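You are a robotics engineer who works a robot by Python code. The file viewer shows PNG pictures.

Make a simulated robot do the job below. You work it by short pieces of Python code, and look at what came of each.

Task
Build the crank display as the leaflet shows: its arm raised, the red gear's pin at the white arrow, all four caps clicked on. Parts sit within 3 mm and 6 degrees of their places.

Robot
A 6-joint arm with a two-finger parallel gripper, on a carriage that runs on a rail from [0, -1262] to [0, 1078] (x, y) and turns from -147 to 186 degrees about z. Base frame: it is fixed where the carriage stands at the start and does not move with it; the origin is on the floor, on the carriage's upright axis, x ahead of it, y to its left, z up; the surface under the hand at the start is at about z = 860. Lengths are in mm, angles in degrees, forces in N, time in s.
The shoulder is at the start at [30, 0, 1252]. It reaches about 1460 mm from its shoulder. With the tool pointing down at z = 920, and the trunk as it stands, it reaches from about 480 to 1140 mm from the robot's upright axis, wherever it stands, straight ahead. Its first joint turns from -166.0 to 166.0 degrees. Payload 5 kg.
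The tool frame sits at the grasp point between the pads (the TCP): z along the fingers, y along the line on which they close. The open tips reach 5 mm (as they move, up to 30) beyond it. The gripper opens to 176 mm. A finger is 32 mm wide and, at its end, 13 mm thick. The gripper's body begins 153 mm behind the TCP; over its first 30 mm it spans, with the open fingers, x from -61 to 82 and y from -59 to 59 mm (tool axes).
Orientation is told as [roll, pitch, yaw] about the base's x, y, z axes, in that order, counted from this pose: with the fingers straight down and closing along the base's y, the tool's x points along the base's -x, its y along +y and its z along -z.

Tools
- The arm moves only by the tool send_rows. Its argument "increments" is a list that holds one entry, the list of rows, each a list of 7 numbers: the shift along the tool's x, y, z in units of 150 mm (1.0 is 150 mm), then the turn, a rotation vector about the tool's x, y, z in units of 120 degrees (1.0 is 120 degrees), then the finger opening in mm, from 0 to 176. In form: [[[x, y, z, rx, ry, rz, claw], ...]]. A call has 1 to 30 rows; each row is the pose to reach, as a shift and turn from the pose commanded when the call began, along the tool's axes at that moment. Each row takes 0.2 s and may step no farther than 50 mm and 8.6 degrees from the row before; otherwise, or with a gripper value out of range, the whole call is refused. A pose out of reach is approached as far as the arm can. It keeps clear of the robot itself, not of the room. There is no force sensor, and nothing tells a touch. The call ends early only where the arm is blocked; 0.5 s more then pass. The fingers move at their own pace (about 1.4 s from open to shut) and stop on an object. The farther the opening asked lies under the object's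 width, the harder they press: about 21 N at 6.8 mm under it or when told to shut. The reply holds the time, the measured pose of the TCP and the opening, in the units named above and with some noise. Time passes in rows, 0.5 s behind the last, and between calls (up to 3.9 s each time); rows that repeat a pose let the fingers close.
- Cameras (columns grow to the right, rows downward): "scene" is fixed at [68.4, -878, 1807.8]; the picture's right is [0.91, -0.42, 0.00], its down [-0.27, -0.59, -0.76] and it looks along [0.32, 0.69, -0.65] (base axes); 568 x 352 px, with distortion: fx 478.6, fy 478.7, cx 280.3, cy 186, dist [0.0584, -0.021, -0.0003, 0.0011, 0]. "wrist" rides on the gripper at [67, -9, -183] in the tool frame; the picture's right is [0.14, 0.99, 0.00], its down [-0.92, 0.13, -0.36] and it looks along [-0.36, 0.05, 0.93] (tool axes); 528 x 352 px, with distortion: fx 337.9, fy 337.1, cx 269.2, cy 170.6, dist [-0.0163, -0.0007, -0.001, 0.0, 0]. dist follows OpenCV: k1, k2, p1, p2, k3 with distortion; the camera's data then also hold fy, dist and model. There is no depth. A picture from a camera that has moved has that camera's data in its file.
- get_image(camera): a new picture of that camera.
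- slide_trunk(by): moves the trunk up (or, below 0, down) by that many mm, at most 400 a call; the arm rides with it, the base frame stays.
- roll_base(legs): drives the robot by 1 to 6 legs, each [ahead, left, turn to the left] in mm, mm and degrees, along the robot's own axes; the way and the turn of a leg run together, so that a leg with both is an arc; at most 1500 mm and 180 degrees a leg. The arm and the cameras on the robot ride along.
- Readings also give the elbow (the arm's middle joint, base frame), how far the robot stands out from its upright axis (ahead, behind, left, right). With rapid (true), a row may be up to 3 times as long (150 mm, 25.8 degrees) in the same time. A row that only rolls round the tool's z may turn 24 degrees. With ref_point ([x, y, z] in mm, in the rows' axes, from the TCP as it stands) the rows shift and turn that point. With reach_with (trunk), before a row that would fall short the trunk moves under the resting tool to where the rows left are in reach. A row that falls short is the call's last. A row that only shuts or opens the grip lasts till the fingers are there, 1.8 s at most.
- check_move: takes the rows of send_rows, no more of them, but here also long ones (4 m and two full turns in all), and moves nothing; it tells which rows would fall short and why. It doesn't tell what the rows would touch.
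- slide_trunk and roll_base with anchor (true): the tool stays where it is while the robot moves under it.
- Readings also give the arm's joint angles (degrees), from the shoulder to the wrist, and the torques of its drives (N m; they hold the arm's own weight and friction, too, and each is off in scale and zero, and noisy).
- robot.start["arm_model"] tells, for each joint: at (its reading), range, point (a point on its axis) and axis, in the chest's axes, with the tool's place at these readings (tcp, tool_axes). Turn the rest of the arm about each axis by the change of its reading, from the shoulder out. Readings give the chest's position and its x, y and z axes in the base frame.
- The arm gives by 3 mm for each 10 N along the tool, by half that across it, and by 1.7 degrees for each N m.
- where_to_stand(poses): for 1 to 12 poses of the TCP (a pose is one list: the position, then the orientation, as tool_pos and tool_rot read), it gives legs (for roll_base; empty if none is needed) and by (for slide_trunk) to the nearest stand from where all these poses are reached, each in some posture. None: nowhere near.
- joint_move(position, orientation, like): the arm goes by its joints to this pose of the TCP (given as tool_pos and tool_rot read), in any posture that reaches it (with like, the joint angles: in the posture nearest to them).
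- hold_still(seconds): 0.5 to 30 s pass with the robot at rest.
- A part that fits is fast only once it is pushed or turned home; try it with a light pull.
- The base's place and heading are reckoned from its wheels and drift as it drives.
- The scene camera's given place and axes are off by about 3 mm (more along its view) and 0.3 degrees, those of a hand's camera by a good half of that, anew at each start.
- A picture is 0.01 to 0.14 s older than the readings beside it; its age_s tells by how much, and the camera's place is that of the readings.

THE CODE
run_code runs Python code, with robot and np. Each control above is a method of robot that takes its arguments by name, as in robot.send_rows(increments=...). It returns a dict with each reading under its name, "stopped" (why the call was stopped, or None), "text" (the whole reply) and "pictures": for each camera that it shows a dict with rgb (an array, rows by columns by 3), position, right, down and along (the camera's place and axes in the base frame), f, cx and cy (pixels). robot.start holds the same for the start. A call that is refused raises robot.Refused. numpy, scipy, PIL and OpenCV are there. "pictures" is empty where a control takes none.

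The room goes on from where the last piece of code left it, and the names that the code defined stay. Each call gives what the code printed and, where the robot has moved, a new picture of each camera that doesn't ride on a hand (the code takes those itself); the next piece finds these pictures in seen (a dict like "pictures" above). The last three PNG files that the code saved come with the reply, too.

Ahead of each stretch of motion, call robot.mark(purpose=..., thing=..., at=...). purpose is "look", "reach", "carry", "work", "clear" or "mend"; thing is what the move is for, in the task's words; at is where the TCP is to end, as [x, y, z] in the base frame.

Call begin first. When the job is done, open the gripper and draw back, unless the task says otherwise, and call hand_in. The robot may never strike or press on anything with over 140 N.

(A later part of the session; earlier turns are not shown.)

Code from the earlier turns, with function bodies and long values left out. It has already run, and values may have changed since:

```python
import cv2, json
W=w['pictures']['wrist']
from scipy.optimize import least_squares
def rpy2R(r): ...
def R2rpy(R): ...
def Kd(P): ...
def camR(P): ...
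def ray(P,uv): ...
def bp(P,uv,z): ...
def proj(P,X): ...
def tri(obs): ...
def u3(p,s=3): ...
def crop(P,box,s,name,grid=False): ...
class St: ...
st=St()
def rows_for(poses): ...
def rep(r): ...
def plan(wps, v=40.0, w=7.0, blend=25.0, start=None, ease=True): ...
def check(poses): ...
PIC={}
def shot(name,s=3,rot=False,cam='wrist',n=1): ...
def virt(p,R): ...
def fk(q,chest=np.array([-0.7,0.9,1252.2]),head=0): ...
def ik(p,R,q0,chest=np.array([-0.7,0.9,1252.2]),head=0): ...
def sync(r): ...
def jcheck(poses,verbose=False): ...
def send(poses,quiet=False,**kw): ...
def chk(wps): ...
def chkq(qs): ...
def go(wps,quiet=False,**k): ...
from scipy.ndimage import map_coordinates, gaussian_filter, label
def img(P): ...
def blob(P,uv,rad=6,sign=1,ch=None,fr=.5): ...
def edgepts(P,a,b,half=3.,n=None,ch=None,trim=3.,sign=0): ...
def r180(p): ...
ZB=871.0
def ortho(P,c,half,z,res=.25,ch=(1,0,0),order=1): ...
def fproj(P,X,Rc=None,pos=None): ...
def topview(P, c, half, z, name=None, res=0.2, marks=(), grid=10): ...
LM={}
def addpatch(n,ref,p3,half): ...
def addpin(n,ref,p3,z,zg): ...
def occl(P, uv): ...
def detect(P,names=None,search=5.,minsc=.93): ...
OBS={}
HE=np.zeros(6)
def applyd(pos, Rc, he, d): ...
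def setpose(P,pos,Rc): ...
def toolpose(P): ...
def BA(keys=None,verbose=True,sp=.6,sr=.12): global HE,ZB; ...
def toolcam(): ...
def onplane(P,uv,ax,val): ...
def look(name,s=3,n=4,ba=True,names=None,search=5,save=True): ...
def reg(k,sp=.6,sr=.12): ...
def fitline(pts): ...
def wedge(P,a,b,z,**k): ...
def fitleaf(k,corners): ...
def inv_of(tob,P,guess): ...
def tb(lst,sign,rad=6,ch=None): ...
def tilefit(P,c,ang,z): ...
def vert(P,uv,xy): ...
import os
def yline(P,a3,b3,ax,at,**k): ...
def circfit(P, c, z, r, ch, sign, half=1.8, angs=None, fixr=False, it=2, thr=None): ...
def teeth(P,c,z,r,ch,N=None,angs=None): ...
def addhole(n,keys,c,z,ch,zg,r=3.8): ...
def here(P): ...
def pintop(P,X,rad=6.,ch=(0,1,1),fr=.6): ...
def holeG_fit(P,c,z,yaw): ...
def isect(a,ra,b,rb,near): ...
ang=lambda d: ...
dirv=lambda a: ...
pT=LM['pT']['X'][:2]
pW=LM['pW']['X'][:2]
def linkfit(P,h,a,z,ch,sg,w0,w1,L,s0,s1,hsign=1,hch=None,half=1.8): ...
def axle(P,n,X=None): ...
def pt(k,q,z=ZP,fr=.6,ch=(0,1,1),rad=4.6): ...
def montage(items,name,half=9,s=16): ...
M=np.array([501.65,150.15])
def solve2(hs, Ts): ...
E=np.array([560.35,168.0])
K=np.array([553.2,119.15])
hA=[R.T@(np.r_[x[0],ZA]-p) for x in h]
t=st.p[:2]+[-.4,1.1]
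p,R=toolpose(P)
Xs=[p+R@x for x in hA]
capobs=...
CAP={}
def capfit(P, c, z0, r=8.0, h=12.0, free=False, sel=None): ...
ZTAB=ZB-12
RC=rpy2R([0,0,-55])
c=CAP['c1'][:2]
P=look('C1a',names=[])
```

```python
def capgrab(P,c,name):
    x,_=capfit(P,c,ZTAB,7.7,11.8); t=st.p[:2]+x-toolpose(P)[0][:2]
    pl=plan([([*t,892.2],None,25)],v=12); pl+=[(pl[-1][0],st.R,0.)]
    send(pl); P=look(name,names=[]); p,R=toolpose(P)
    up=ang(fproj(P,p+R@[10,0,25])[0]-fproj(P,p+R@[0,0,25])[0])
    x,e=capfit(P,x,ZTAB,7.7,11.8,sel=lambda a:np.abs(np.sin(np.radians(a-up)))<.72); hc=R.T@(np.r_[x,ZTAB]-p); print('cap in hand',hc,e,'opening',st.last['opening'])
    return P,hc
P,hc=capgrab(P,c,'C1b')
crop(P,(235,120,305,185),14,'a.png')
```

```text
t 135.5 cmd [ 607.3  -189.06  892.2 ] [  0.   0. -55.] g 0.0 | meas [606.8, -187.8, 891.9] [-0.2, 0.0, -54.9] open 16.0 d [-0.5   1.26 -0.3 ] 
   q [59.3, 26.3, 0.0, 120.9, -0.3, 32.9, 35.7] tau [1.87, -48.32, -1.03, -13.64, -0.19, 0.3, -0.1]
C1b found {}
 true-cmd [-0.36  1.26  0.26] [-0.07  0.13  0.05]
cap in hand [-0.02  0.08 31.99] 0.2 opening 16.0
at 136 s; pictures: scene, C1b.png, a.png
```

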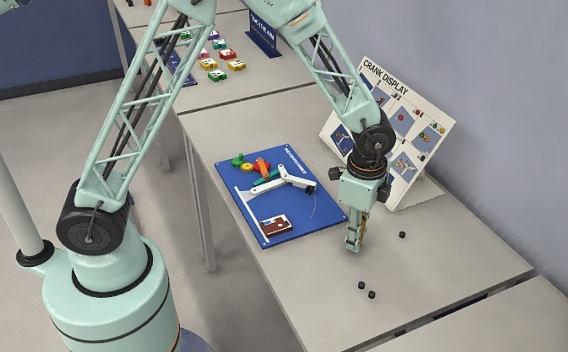

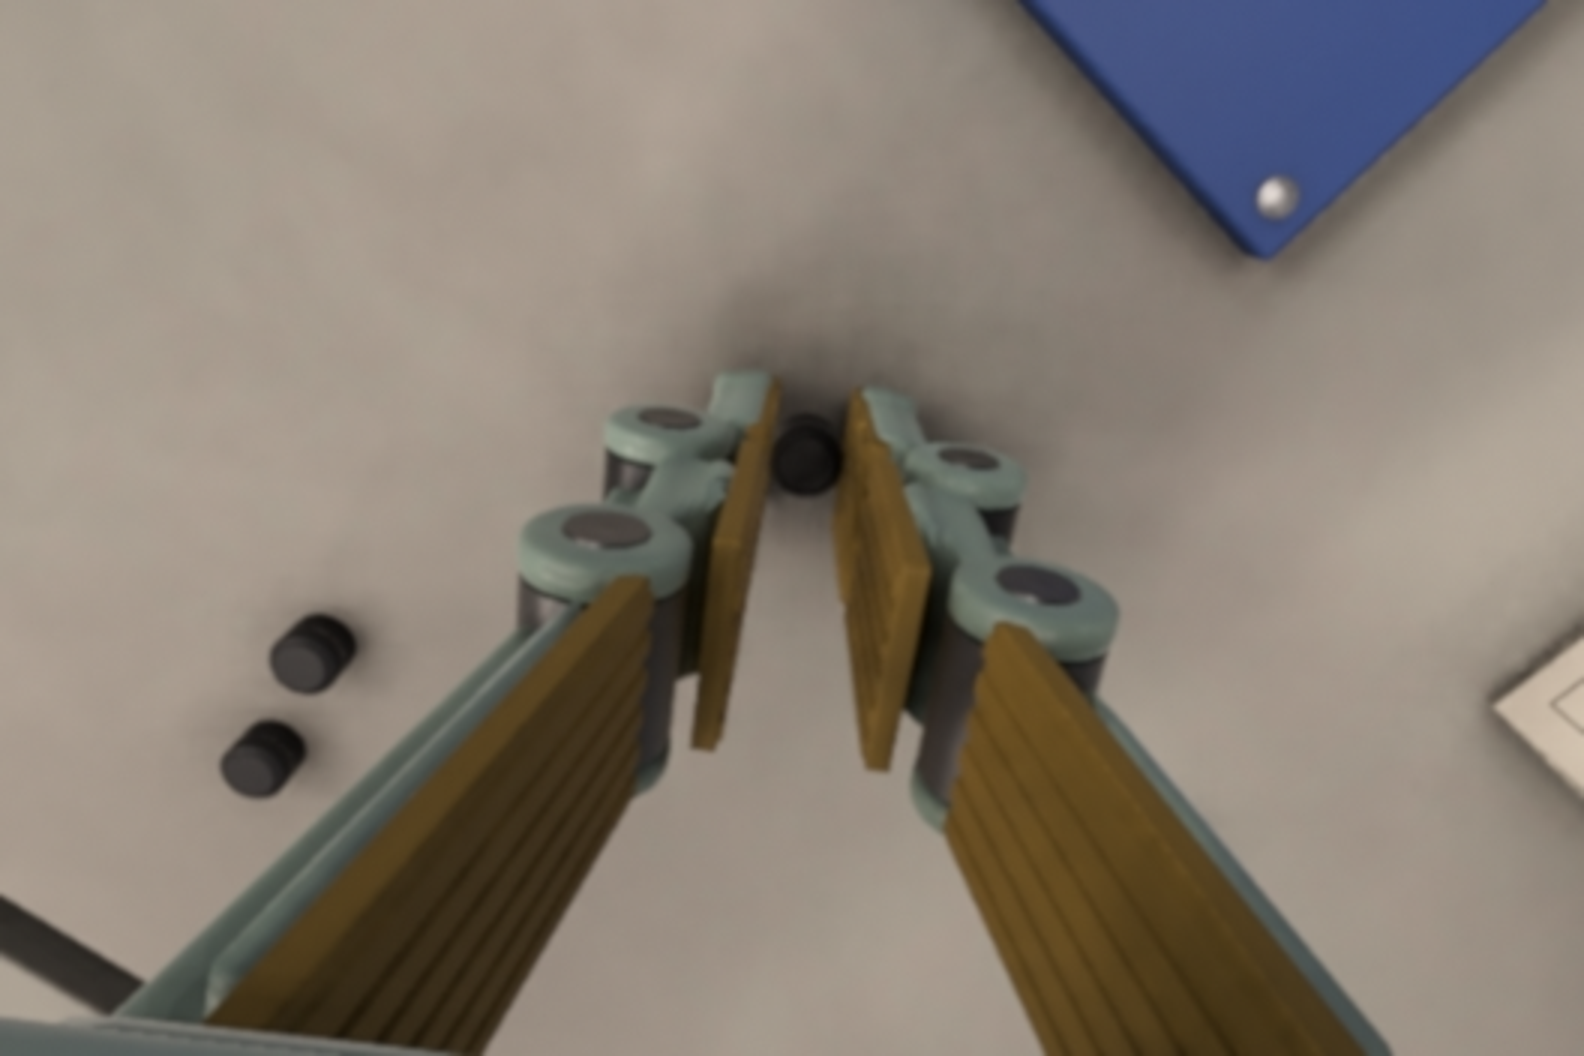

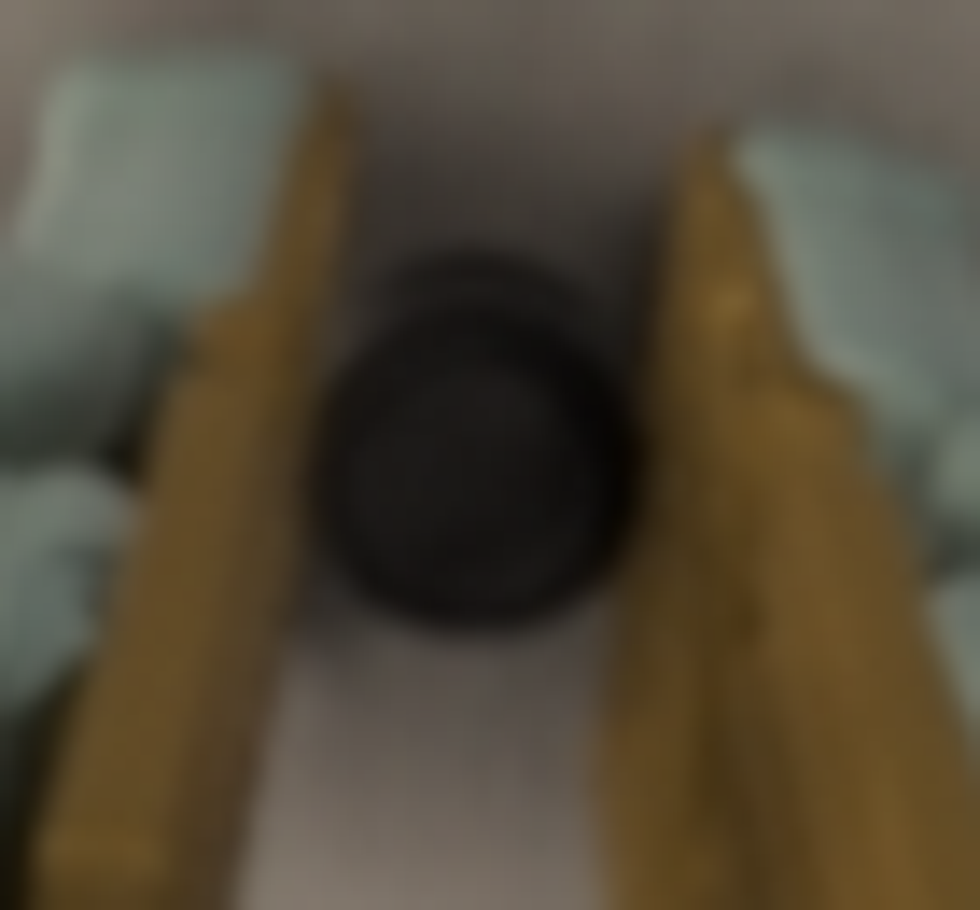

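```python
ZP=898.6
K=pt('A8',(833,277),ZP,ch=(1,1,1),rad=3.9)[:2]; E=pt('A8',(1073,127),ZP,ch=(1,1,1),rad=3.9)[:2]; print(K,E)
hc[2]=31.6
def caphover(T,hc,name,R_=None,off=(.0,.7),zc=950):
    R_=st.R if R_ is None else R_
    t=T-(R_@hc)[:2]-off
    go([([*st.p[:2],zc-8],None,None),([*t,zc],R_,None),([*t,ZP+hc[2]+3.5],None,None)],v=30,w=7,blend=11)
    P=look(name,names=[n for n in LM if not LM[n].get('gone')]); p,R=toolpose(P); X=p+R@hc; print('cap rim at',X,'err',X[:2]-T); return P,X
robot.mark(purpose='carry',thing='first cap',at=[*K,924])
P,X=caphover(K,hc,'C1c')
print('E now',bp(P,blob(P,fproj(P,[*E,ZP])[0],3.9*1.5,1,(1,1,1),.6)[0],ZP))
```

```text
[552.83 119.29] [559.89 169.17]
t 138.9 cmd [552.75 118.56 933.7 ] [  0.   0. -55.] g 0.0 | meas [551.7, 119.8, 931.9] [-0.1, 0.1, -54.9] open 16.0 d [-1.05  1.24 -1.8 ] 
   q [29.1, 18.4, 0.0, 128.8, -0.1, 33.1, 65.6] tau [1.33, -39.9, -2.02, -13.95, -0.18, 0.07, -0.02]
C1c found {'txt0': [-0.5, 1.5], 'txt1': [-0.5, 1.3], 'txt2': [-0.6, 1.3], 'd1': [-0.6, 0.8], 'd2': [-0.3, 1.1]}
 reg dlt [-0.33  0.83 -0.18  0.01  0.02  0.05] res [0.05 0.03 0.09 0.18 0.21]
 true-cmd [ 0.17  0.74 -1.33] [-0.12  0.23  0.06]
cap rim at [552.87 119.27 900.77] err [ 0.04 -0.02]
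E now [559.8  169.31 898.6 ]
at 139 s; pictures: scene, C1c.png
```

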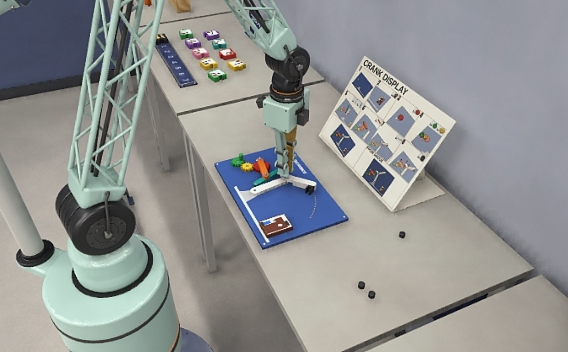

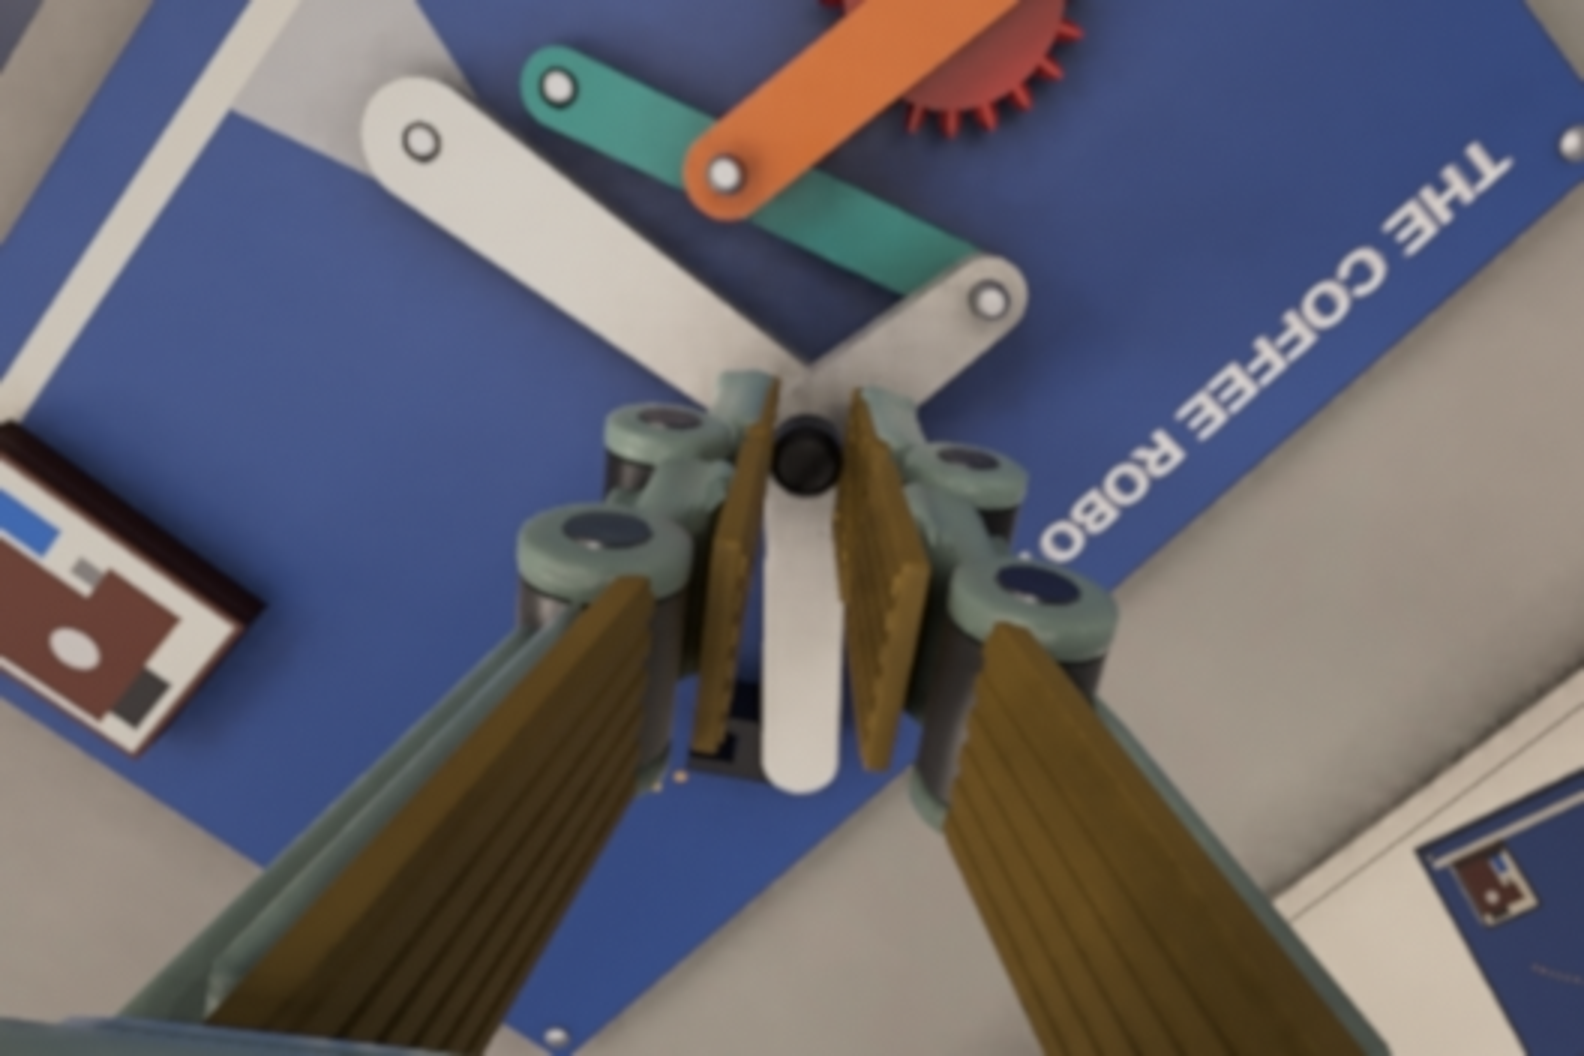

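```python
def capstate(name,hc,T,names,save=False):
    P=look(name,names=names,save=save)
    for n in ('apT','apW','apY','apG'):
        q=axle(P,n)
        if q is not None: OBS[name][n]=q
    reg(name); p,R=toolpose(P); X=p+R@hc
    # far edge of the cap in the picture tells slip in the grip
    a=fproj(P,p+R@(hc+[-7,0,-11]))[0]; b=fproj(P,p+R@(hc+[-12,0,-11]))[0]; u=(b-a)/np.linalg.norm(b-a); g=np.arange(-5,6,.1); A=map_coordinates(img(P).mean(2),[a[1]+g*u[1],a[0]+g*u[0]],order=3); D=np.gradient(A); w=np.clip(D-.6*D.max(),0,None)
    print('>> TCP z %.2f cmd %.2f  rim z %.2f  xy err'%(p[2],st.p[2],X[2]),X[:2]-T,'far edge px %.2f'%((w*g).sum()/w.sum()))
    return P
NM=['txt0','txt1','txt2']
P=capstate('C1c2',hc,K,NM)
robot.mark(purpose='work',thing='first cap (press on)',at=[*K,924])
t=st.p[:2]+[-.2,0]
go([([*t,921],None,None)],v=3)
P=capstate('C1d',hc,K,NM,True)
```

```text
C1c2 found {'txt0': [-0.5, 1.5], 'txt1': [-0.5, 1.4], 'txt2': [-0.6, 1.3]}
 reg dlt [-0.26  0.79 -0.17  0.    0.02  0.08] res [0.02 0.03 0.06]
 true-cmd [ 0.24  0.71 -1.33] [-0.13  0.23  0.09]
 reg dlt [-0.14  0.86 -0.54  0.02 -0.01  0.07] res [0.08 0.05 0.03 0.03 0.17]
 true-cmd [ 0.35  0.78 -1.7 ] [-0.11  0.2   0.08]
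>> TCP z 932.00 cmd 933.70  rim z 900.40  xy err [0.24 0.01] far edge px 0.69
t 140.4 cmd [552.55 118.56 921.  ] [  0.   0. -55.] g 0.0 | meas [552.6, 118.6, 924.2] [0.0, 0.0, -54.9] open 16.0 d [0.05 0.04 3.2 ] 
   q [29.1, 19.0, 0.0, 129.3, -0.1, 31.9, 65.7] tau [2.93, -34.69, -1.38, -9.43, -0.75, 0.08, -0.01]
C1d found {'txt0': [1.5, 0.1], 'txt1': [1.3, 0.2], 'txt2': [1.0, 0.3]}
 reg dlt [-0.32 -0.3  -0.6  -0.06  0.04  0.01] res [0.03 0.05 0.06]
 true-cmd [0.77 0.46 3.4 ] [-0.11  0.09  0.13]
 reg dlt [-0.27 -0.15 -0.98 -0.05  0.   -0.04] res [0.06 0.07 0.06 0.09 0.13]
 true-cmd [0.82 0.6  3.02] [-0.1   0.06  0.08]
>> TCP z 924.02 cmd 921.00  rim z 892.42  xy err [ 0.59 -0.16] far edge px 0.76
at 140 s; pictures: scene, C1d.png
```

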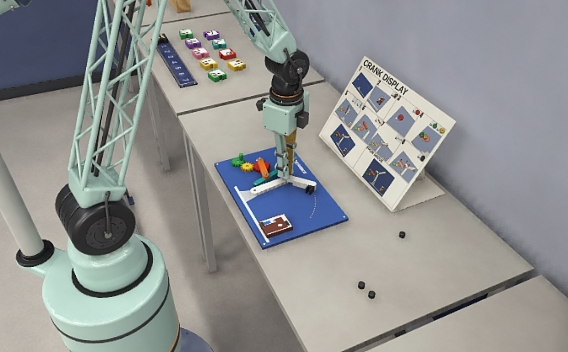

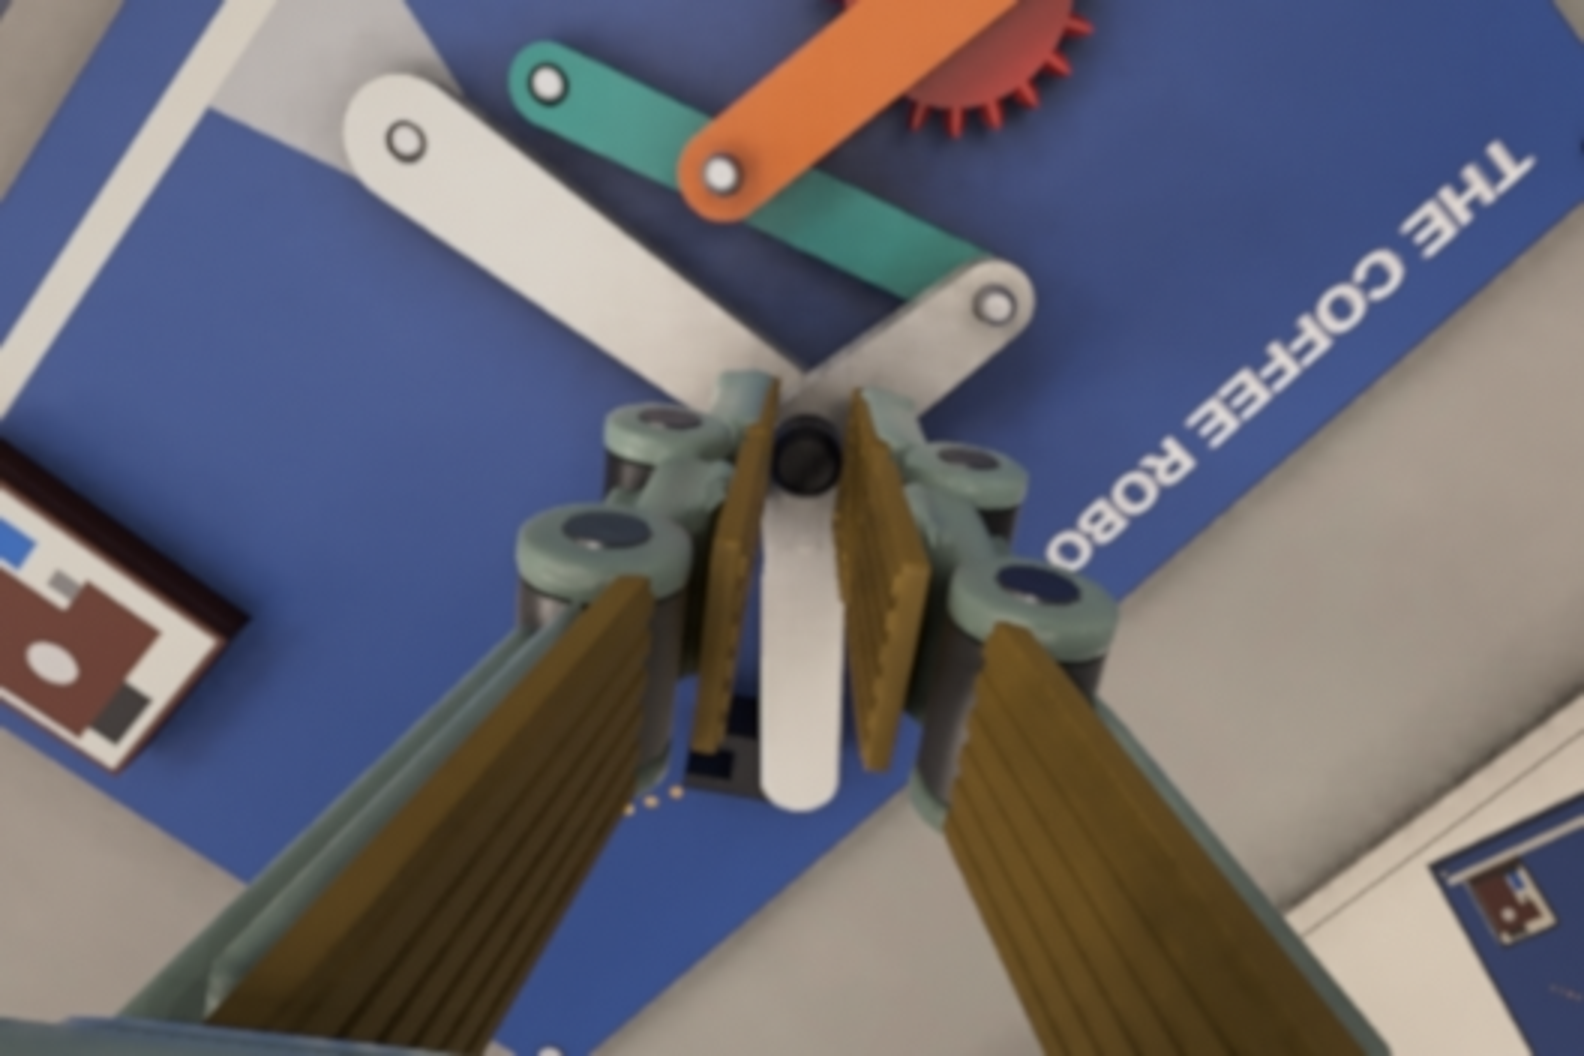

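```python
go([([*t,917.5],None,None)],v=3)
Pd=capstate('C1e',hc,K,NM)
robot.mark(purpose='work',thing='first cap (light pull)',at=[*K,927])
go([([*t,927.0],None,None)],v=4)
Pu=capstate('C1f',hc,K,NM,True)
def shiftpx(Pa,Pb,X,half=9):
    uv=fproj(Pa,X)[0].round().astype(int); s=6
    A=cv2.resize(img(Pa).mean(2)[uv[1]-half:uv[1]+half+1,uv[0]-half:uv[0]+half+1].astype(np.float32),None,fx=s,fy=s,interpolation=cv2.INTER_CUBIC)
    B=cv2.resize(img(Pb).mean(2)[uv[1]-half-4:uv[1]+half+5,uv[0]-half-4:uv[0]+half+5].astype(np.float32),None,fx=s,fy=s,interpolation=cv2.INTER_CUBIC)
    M_=cv2.matchTemplate(B,A,cv2.TM_CCOEFF_NORMED); i,j=np.unravel_index(M_.argmax(),M_.shape)
    return 'seen',np.array([j,i])/s-4,'if it stayed',fproj(Pb,X)[0]-fproj(Pa,X)[0]
for nm,X in (('crook',[*(K+[11,4]),892.5]),('tail',[*E,892.5]),('tip',[*(K+92*dirv(-48.2)),892.5]),('white hole',[*pW,882.5])): print(nm,shiftpx(Pd,Pu,np.array(X),12))
```

```text
t 141.3 cmd [552.55 118.56 917.5 ] [  0.   0. -55.] g 0.0 | meas [553.3, 118.7, 921.4] [-0.1, 0.0, -54.9] open 16.0 d [0.75 0.14 3.9 ] 
   q [29.1, 19.2, 0.0, 129.3, -0.2, 31.7, 65.8] tau [0.88, -33.86, -1.6, -10.17, -0.17, -0.36, -0.07]
C1e found {'txt0': [-0.8, 0.1], 'txt1': [-0.7, 0.1], 'txt2': [-0.8, 0.2]}
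 reg dlt [ 0.28  0.44 -0.07  0.02 -0.01 -0.02] res [0.03 0.05 0.07]
 true-cmd [0.74 0.51 5.04] [-0.26  0.16  0.03]
 reg dlt [ 0.49  0.54 -0.69  0.05 -0.06 -0.03] res [0.1  0.08 0.07 0.05 0.25]
 true-cmd [0.94 0.61 4.42] [-0.23  0.11  0.02]
>> TCP z 921.92 cmd 917.50  rim z 890.32  xy err [ 0.68 -0.21] far edge px 1.74
t 142.7 cmd [552.55 118.56 927.  ] [  0.   0. -55.] g 0.0 | meas [552.2, 119.2, 926.7] [-0.1, 0.0, -54.9] open 15.6 d [-0.35  0.64 -0.3 ] 
   q [29.0, 18.8, 0.0, 129.2, -0.1, 32.2, 65.7] tau [1.17, -40.06, -1.82, -14.73, -0.2, 0.07, -0.18]
C1f found {'txt0': [0.3, -1.2], 'txt1': [0.1, -1.1], 'txt2': [-0.1, -1.1]}
 reg dlt [ 0.7  -0.45 -0.04 -0.07 -0.02  0.02] res [0.07 0.02 0.11]
 true-cmd [ 0.07  0.98 -0.18] [-0.11  0.2   0.04]
 reg dlt [ 0.9  -0.46 -0.34 -0.05 -0.03  0.07] res [0.06 0.04 0.07 0.17]
 true-cmd [ 0.27  0.96 -0.48] [-0.08  0.19  0.08]
>> TCP z 926.52 cmd 927.00  rim z 894.92  xy err [-0.03  0.22] far edge px 1.71
crook ('seen', array([0., 0.]), 'if it stayed', array([ 0.06, -1.02]))
tail ('seen', array([0.  , 1.17]), 'if it stayed', array([-0.91,  0.1 ]))
tip ('seen', array([-0.17, -2.5 ]), 'if it stayed', array([ 0.26, -2.62]))
white hole ('seen', array([0.83, 0.33]), 'if it stayed', array([3.45, 1.13]))
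at 143 s; pictures: scene, C1f.png
```

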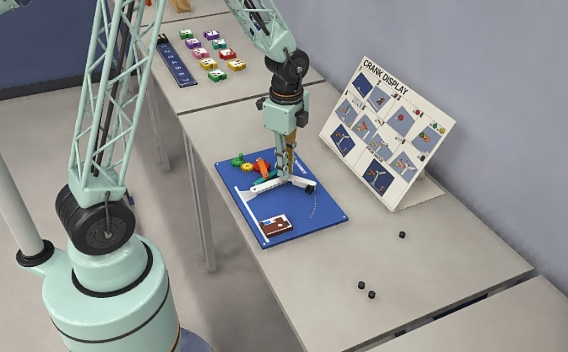

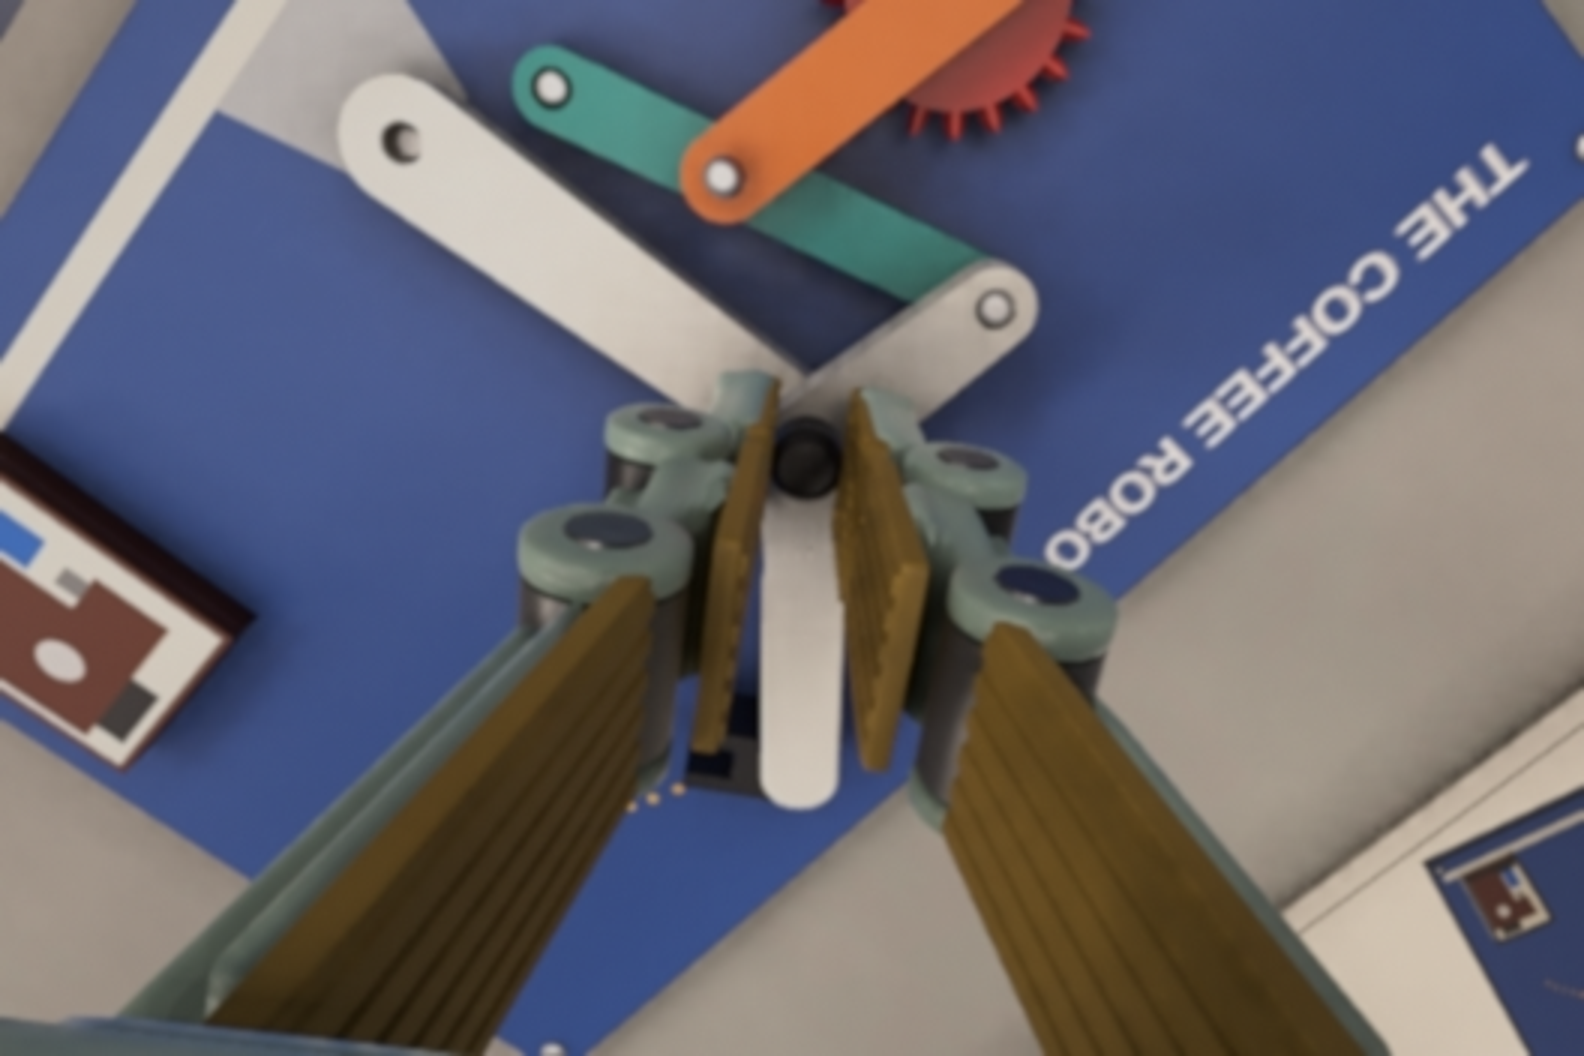

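```python
robot.mark(purpose='work',thing='first cap (set back down)',at=[*K,922])
go([([*(t+[-.3,0]),921.3],None,None)],v=3)
robot.mark(purpose='clear',thing='first cap',at=[*K,950])
send([(st.p,st.R,27.)],quiet=True)
P=capstate('C1g',hc,K,NM,True)
print('axles',[(n,axle(P,n)-fproj(P,LM[n]['X'])[0]) for n in ('apT','apW') if axle(P,n) is not None])
E=bp(P,blob(P,fproj(P,[*E,ZP])[0],3.9*1.55,1,(1,1,1),.6)[0],ZP)[:2]; M=bp(P,blob(P,fproj(P,[*M,ZP])[0],4.6*1.6,1,(0,0,1),.6)[0],ZP)[:2]; print(E,M)
print('white top?',[ (z,circfit(P,pW,z,13.3,(1,0,0),-1,angs=185.7+np.arange(20,86,5.),fixr=True)[0]) for z in (882.5,)], circfit(PIC['C1c'],pW,882.5,13.3,(1,0,0),-1,angs=185.7+np.arange(20,86,5.),fixr=True)[0])
```

```text
t 143.6 cmd [552.25 118.56 921.3 ] [  0.   0. -55.] g 0.0 | meas [551.9, 118.1, 923.2] [0.0, 0.0, -54.9] open 15.6 d [-0.35 -0.46  1.9 ] 
   q [29.1, 19.1, 0.0, 129.4, -0.1, 31.6, 65.7] tau [0.56, -37.16, -1.45, -12.6, -0.11, 0.17, -0.12]
C1g found {'txt0': [0.2, -1.1], 'txt1': [0.2, -1.0], 'txt2': [0.1, -0.9]}
 reg dlt [ 0.39 -0.45  0.04 -0.02 -0.01 -0.03] res [0.01 0.06 0.04]
 true-cmd [ 0.41  0.47 -0.18] [-0.26  0.15  0.06]
 reg dlt [ 0.52 -0.39 -0.32  0.   -0.04 -0.04] res [0.07 0.07 0.06 0.07 0.13]
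 true-cmd [ 0.54  0.53 -0.53] [-0.24  0.12  0.06]
>> TCP z 920.77 cmd 921.30  rim z 889.17  xy err [-0.02 -0.31] far edge px 2.64
axles [('apT', array([-0.05, -0.04])), ('apW', array([-0.12,  0.03]))]
[559.55 169.14] [501.39 149.87]
white top? [(882.5, array([448.78, 108.53]))] [449.05 108.73]
at 144 s; pictures: scene, C1g.png
```

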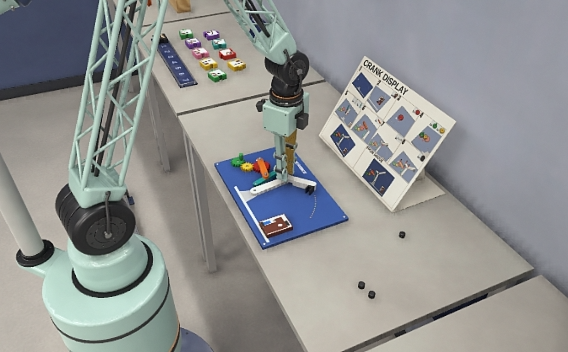

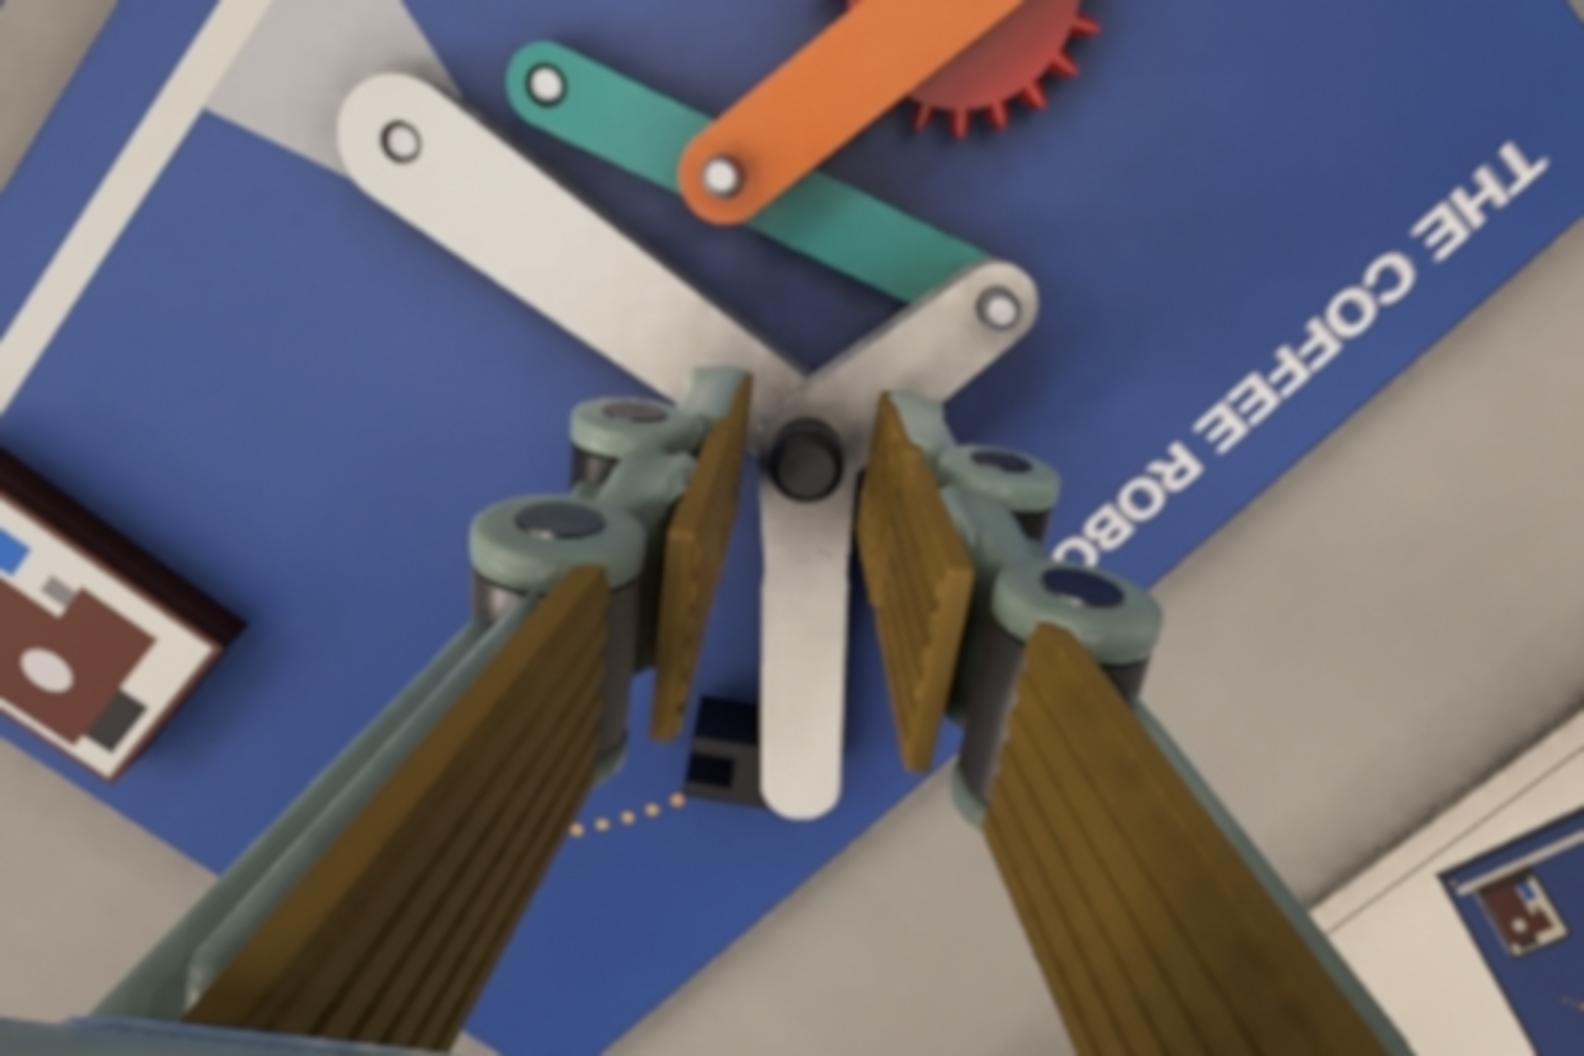

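```python
def capfetch(c,tag,label):
    robot.mark(purpose='reach',thing=label,at=[*c,891.5])
    go([([*st.p[:2],950],None,30),([*c,942],RC,30),([*c,918],None,None)],v=34,w=7,blend=12)
    P=look(tag+'a',names=[],save=False); f=capfit(P,c,ZTAB,free=True); print(f,toolpose(P)[0])
    assert np.linalg.norm(f[0][:2]-c)<4 and f[1]<.3
    P,hc=capgrab(P,f[0][:2],tag+'b'); os.remove(tag+'b.png')
    assert 14<st.last['opening']<17.5
    hc[2]=(hc[2]+31.3)/2
    return hc
hc=capfetch(np.array([746.2,-206.0]),'C2','second cap')
robot.mark(purpose='carry',thing='second cap',at=[*E,924])
P,X=caphover(E,hc,'C2c',off=(.2,.7),zc=958)
```

```text
t 147.9 cmd [ 746.2 -206.   918. ] [  0.   0. -55.] g 30 | meas [746.0, -205.5, 918.3] [-0.2, 0.0, -54.9] open 29.5 d [-0.2  0.5  0.3] 
   q [57.0, 33.3, 0.0, 102.0, -0.3, 44.9, 37.9] tau [1.01, -59.32, -1.15, -17.33, -0.27, 0.07, -0.07]
C2a found {}
 true-cmd [-1.12 -0.51 -0.19] [-0.31  0.19  0.11]
(array([ 745.04, -207.36,    7.75,   12.34]), 0.09) [ 745.08 -206.51  917.81]
t 149.8 cmd [ 746.21 -206.92  892.2 ] [  0.   0. -55.] g 0.0 | meas [745.9, -206.0, 892.4] [-0.3, 0.0, -54.9] open 16.0 d [-0.31  0.92  0.2 ] 
   q [57.0, 34.8, 0.0, 102.7, -0.3, 42.6, 37.9] tau [0.96, -59.79, -1.59, -16.33, -0.23, 0.02, -0.2]
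C2b found {}
 true-cmd [ 0.12  0.29 -1.03] [-0.15  0.2   0.09]
cap in hand [ 1.17  0.4  30.71] 0.36 opening 16.0
t 154.1 cmd [559.69 167.25 933.1 ] [  0.   0. -55.] g 0.0 | meas [559.7, 167.4, 933.3] [-0.1, 0.2, -54.8] open 16.0 d [0.01 0.15 0.2 ] 
   q [24.3, 19.4, 0.0, 126.6, 0.0, 34.2, 70.4] tau [1.38, -40.96, -1.62, -14.15, -0.05, 0.0, -0.31]
C2c found {'trapL': [-0.5, 0.6], 'txt0': [-0.3, 0.9], 'txt1': [-0.3, 0.8]}
 reg dlt [-0.14  0.5  -0.36  0.02 -0.01  0.05] res [0.01 0.02 0.02]
 true-cmd [0.36 0.89 0.56] [-0.15  0.16  0.05]
cap rim at [559.62 169.24 902.66] err [0.07 0.1 ]
at 154 s; pictures: scene, C2c.png
```

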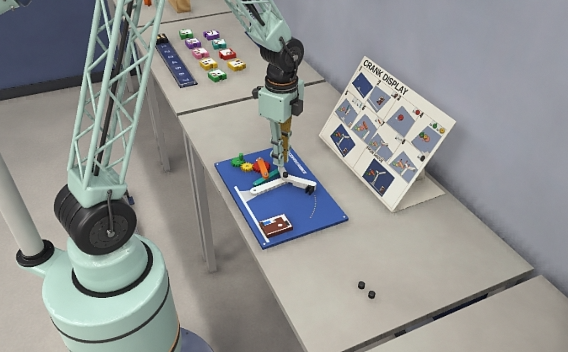

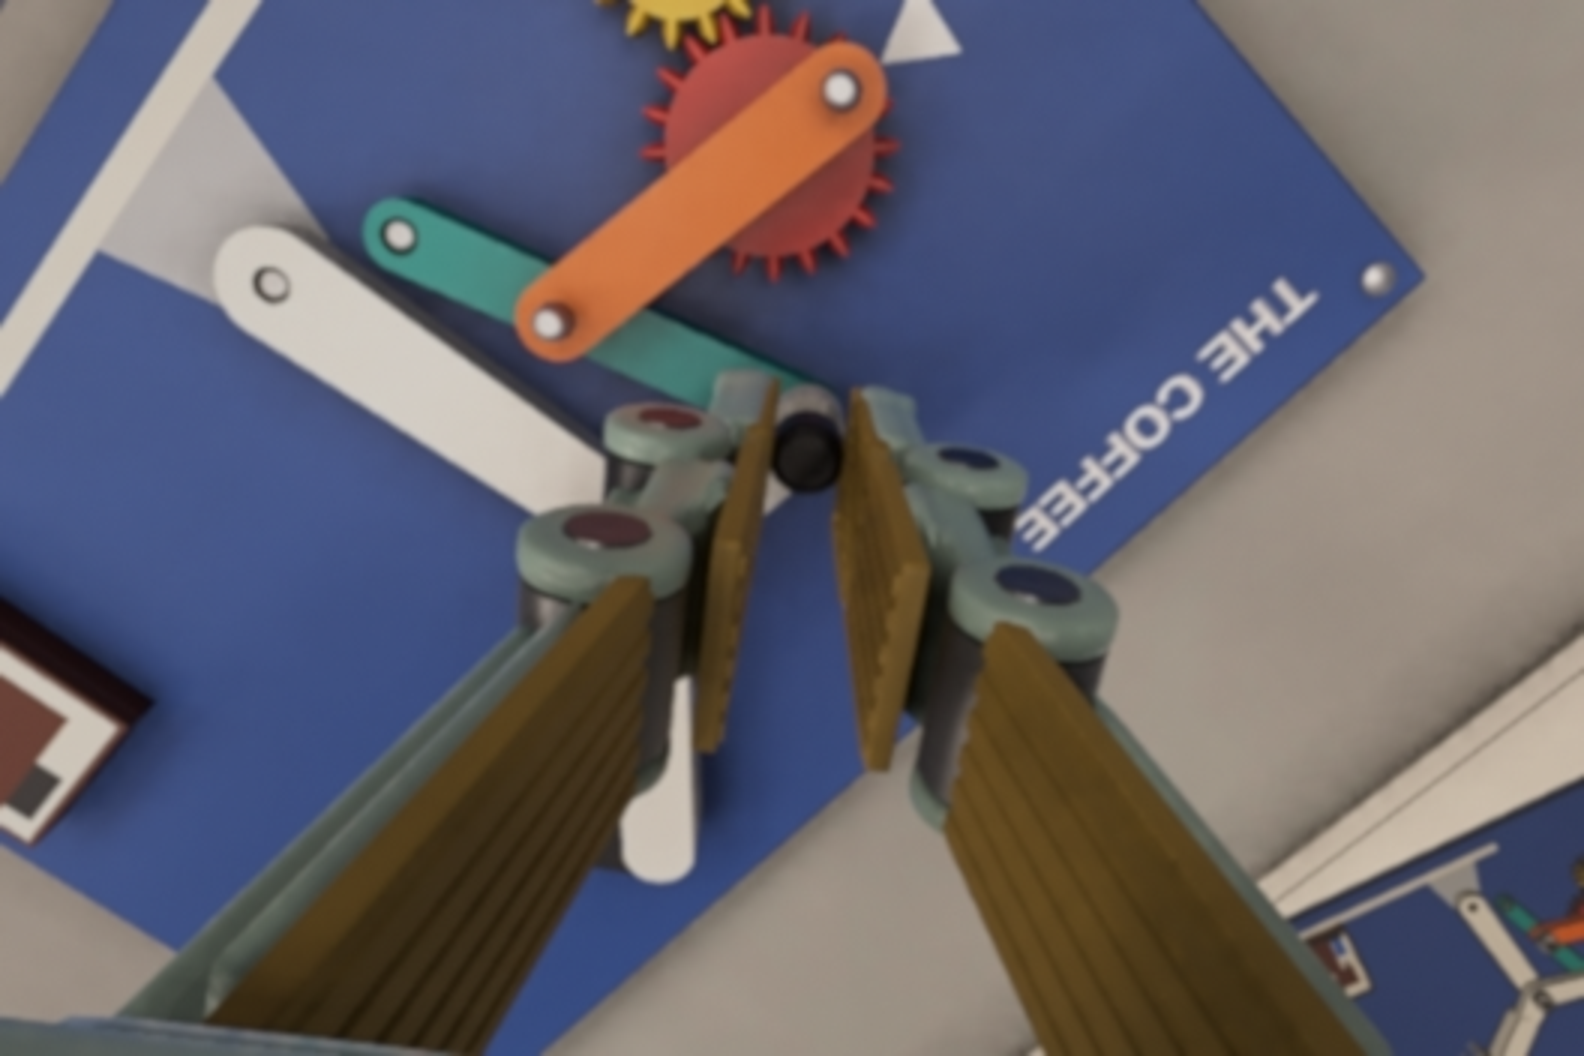

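```python
def cappress(T,hc,tag,label,NM,d,probes):
    robot.mark(purpose='work',thing=label+' (press on)',at=[*T,892.5+hc[2]])
    t=st.p[:2]+d
    go([([*t,892.5+hc[2]-5.5],None,None)],v=3)
    Pd=capstate(tag+'e',hc,T,NM); z=toolpose(Pd)[0][2]
    assert z-hc[2]<893.3,'not down'
    robot.mark(purpose='work',thing=label+' (light pull)',at=[*T,z+2.8])
    go([([*t,z+3.2],None,None)],v=4)
    Pu=capstate(tag+'f',hc,T,NM,True)
    for nm,X in probes: print(nm,shiftpx(Pd,Pu,np.array(X),12))
    return t,z
NM=['trapL','txt0','txt1']
t,z=cappress(E,hc,'C2','second cap',NM,[-.4,-.1],[('teal hole',[*pT,882.5]),('rod end M',[*M,892.5]),('white hole',[*pW,882.5])])
```

```text
t 155.8 cmd [559.29 167.15 918.  ] [  0.   0. -55.] g 0.0 | meas [559.3, 168.6, 923.3] [-0.1, 0.1, -54.8] open 15.6 d [0.01 1.45 5.3 ] 
   q [24.3, 20.3, 0.0, 127.2, -0.1, 32.8, 70.4] tau [1.76, -34.84, -1.1, -9.45, -0.31, -0.08, -0.18]
C2e found {'trapL': [0.3, -1.0], 'txt0': [1.4, -0.7], 'txt1': [1.3, -0.6]}
 reg dlt [-0.07 -0.87 -0.53 -0.03 -0.01 -0.02] res [0.02 0.01 0.04]
 true-cmd [1.01 0.94 4.77] [-0.14  0.23  0.13]
 reg dlt [ 0.05 -0.82 -0.69 -0.02  0.04 -0.04] res [0.19 0.01 0.09 0.49 0.74]
 true-cmd [1.13 0.99 4.61] [-0.12  0.28  0.11]
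>> TCP z 922.61 cmd 918.00  rim z 891.61  xy err [0.38 0.12] far edge px 1.36
t 156.9 cmd [559.29 167.15 925.81] [  0.   0. -55.] g 0.0 | meas [558.6, 167.7, 925.0] [0.2, -0.1, -54.9] open 15.6 d [-0.69  0.55 -0.81] 
   q [24.3, 19.9, 0.0, 127.4, -0.1, 32.6, 70.4] tau [0.68, -43.42, -2.15, -12.38, -0.14, 0.96, -0.07]
C2f found {'trapL': [-1.3, -1.7], 'txt0': [-0.6, -0.7], 'txt1': [-0.6, -0.7]}
 reg dlt [ 0.89 -0.15 -0.2  -0.   -0.05  0.1 ] res [0.03 0.01 0.  ]
 true-cmd [ 0.58  0.27 -1.16] [-0.03 -0.08  0.09]
 reg dlt [ 1.04 -0.09 -0.38  0.    0.02  0.08] res [0.21 0.02 0.06 0.62 0.63]
 true-cmd [ 0.74  0.33 -1.34] [-0.03 -0.    0.07]
>> TCP z 924.47 cmd 925.81  rim z 893.46  xy err [ 0.14 -0.49] far edge px 1.36
teal hole ('seen', array([ 1.33, -0.67]), 'if it stayed', array([ 1.54, -0.59]))
rod end M ('seen', array([ 0.5 , -0.67]), 'if it stayed', array([ 1.45, -0.83]))
white hole ('seen', array([ 1.67, -0.67]), 'if it stayed', array([ 1.65, -0.6 ]))
at 157 s; pictures: scene, C2f.png
```

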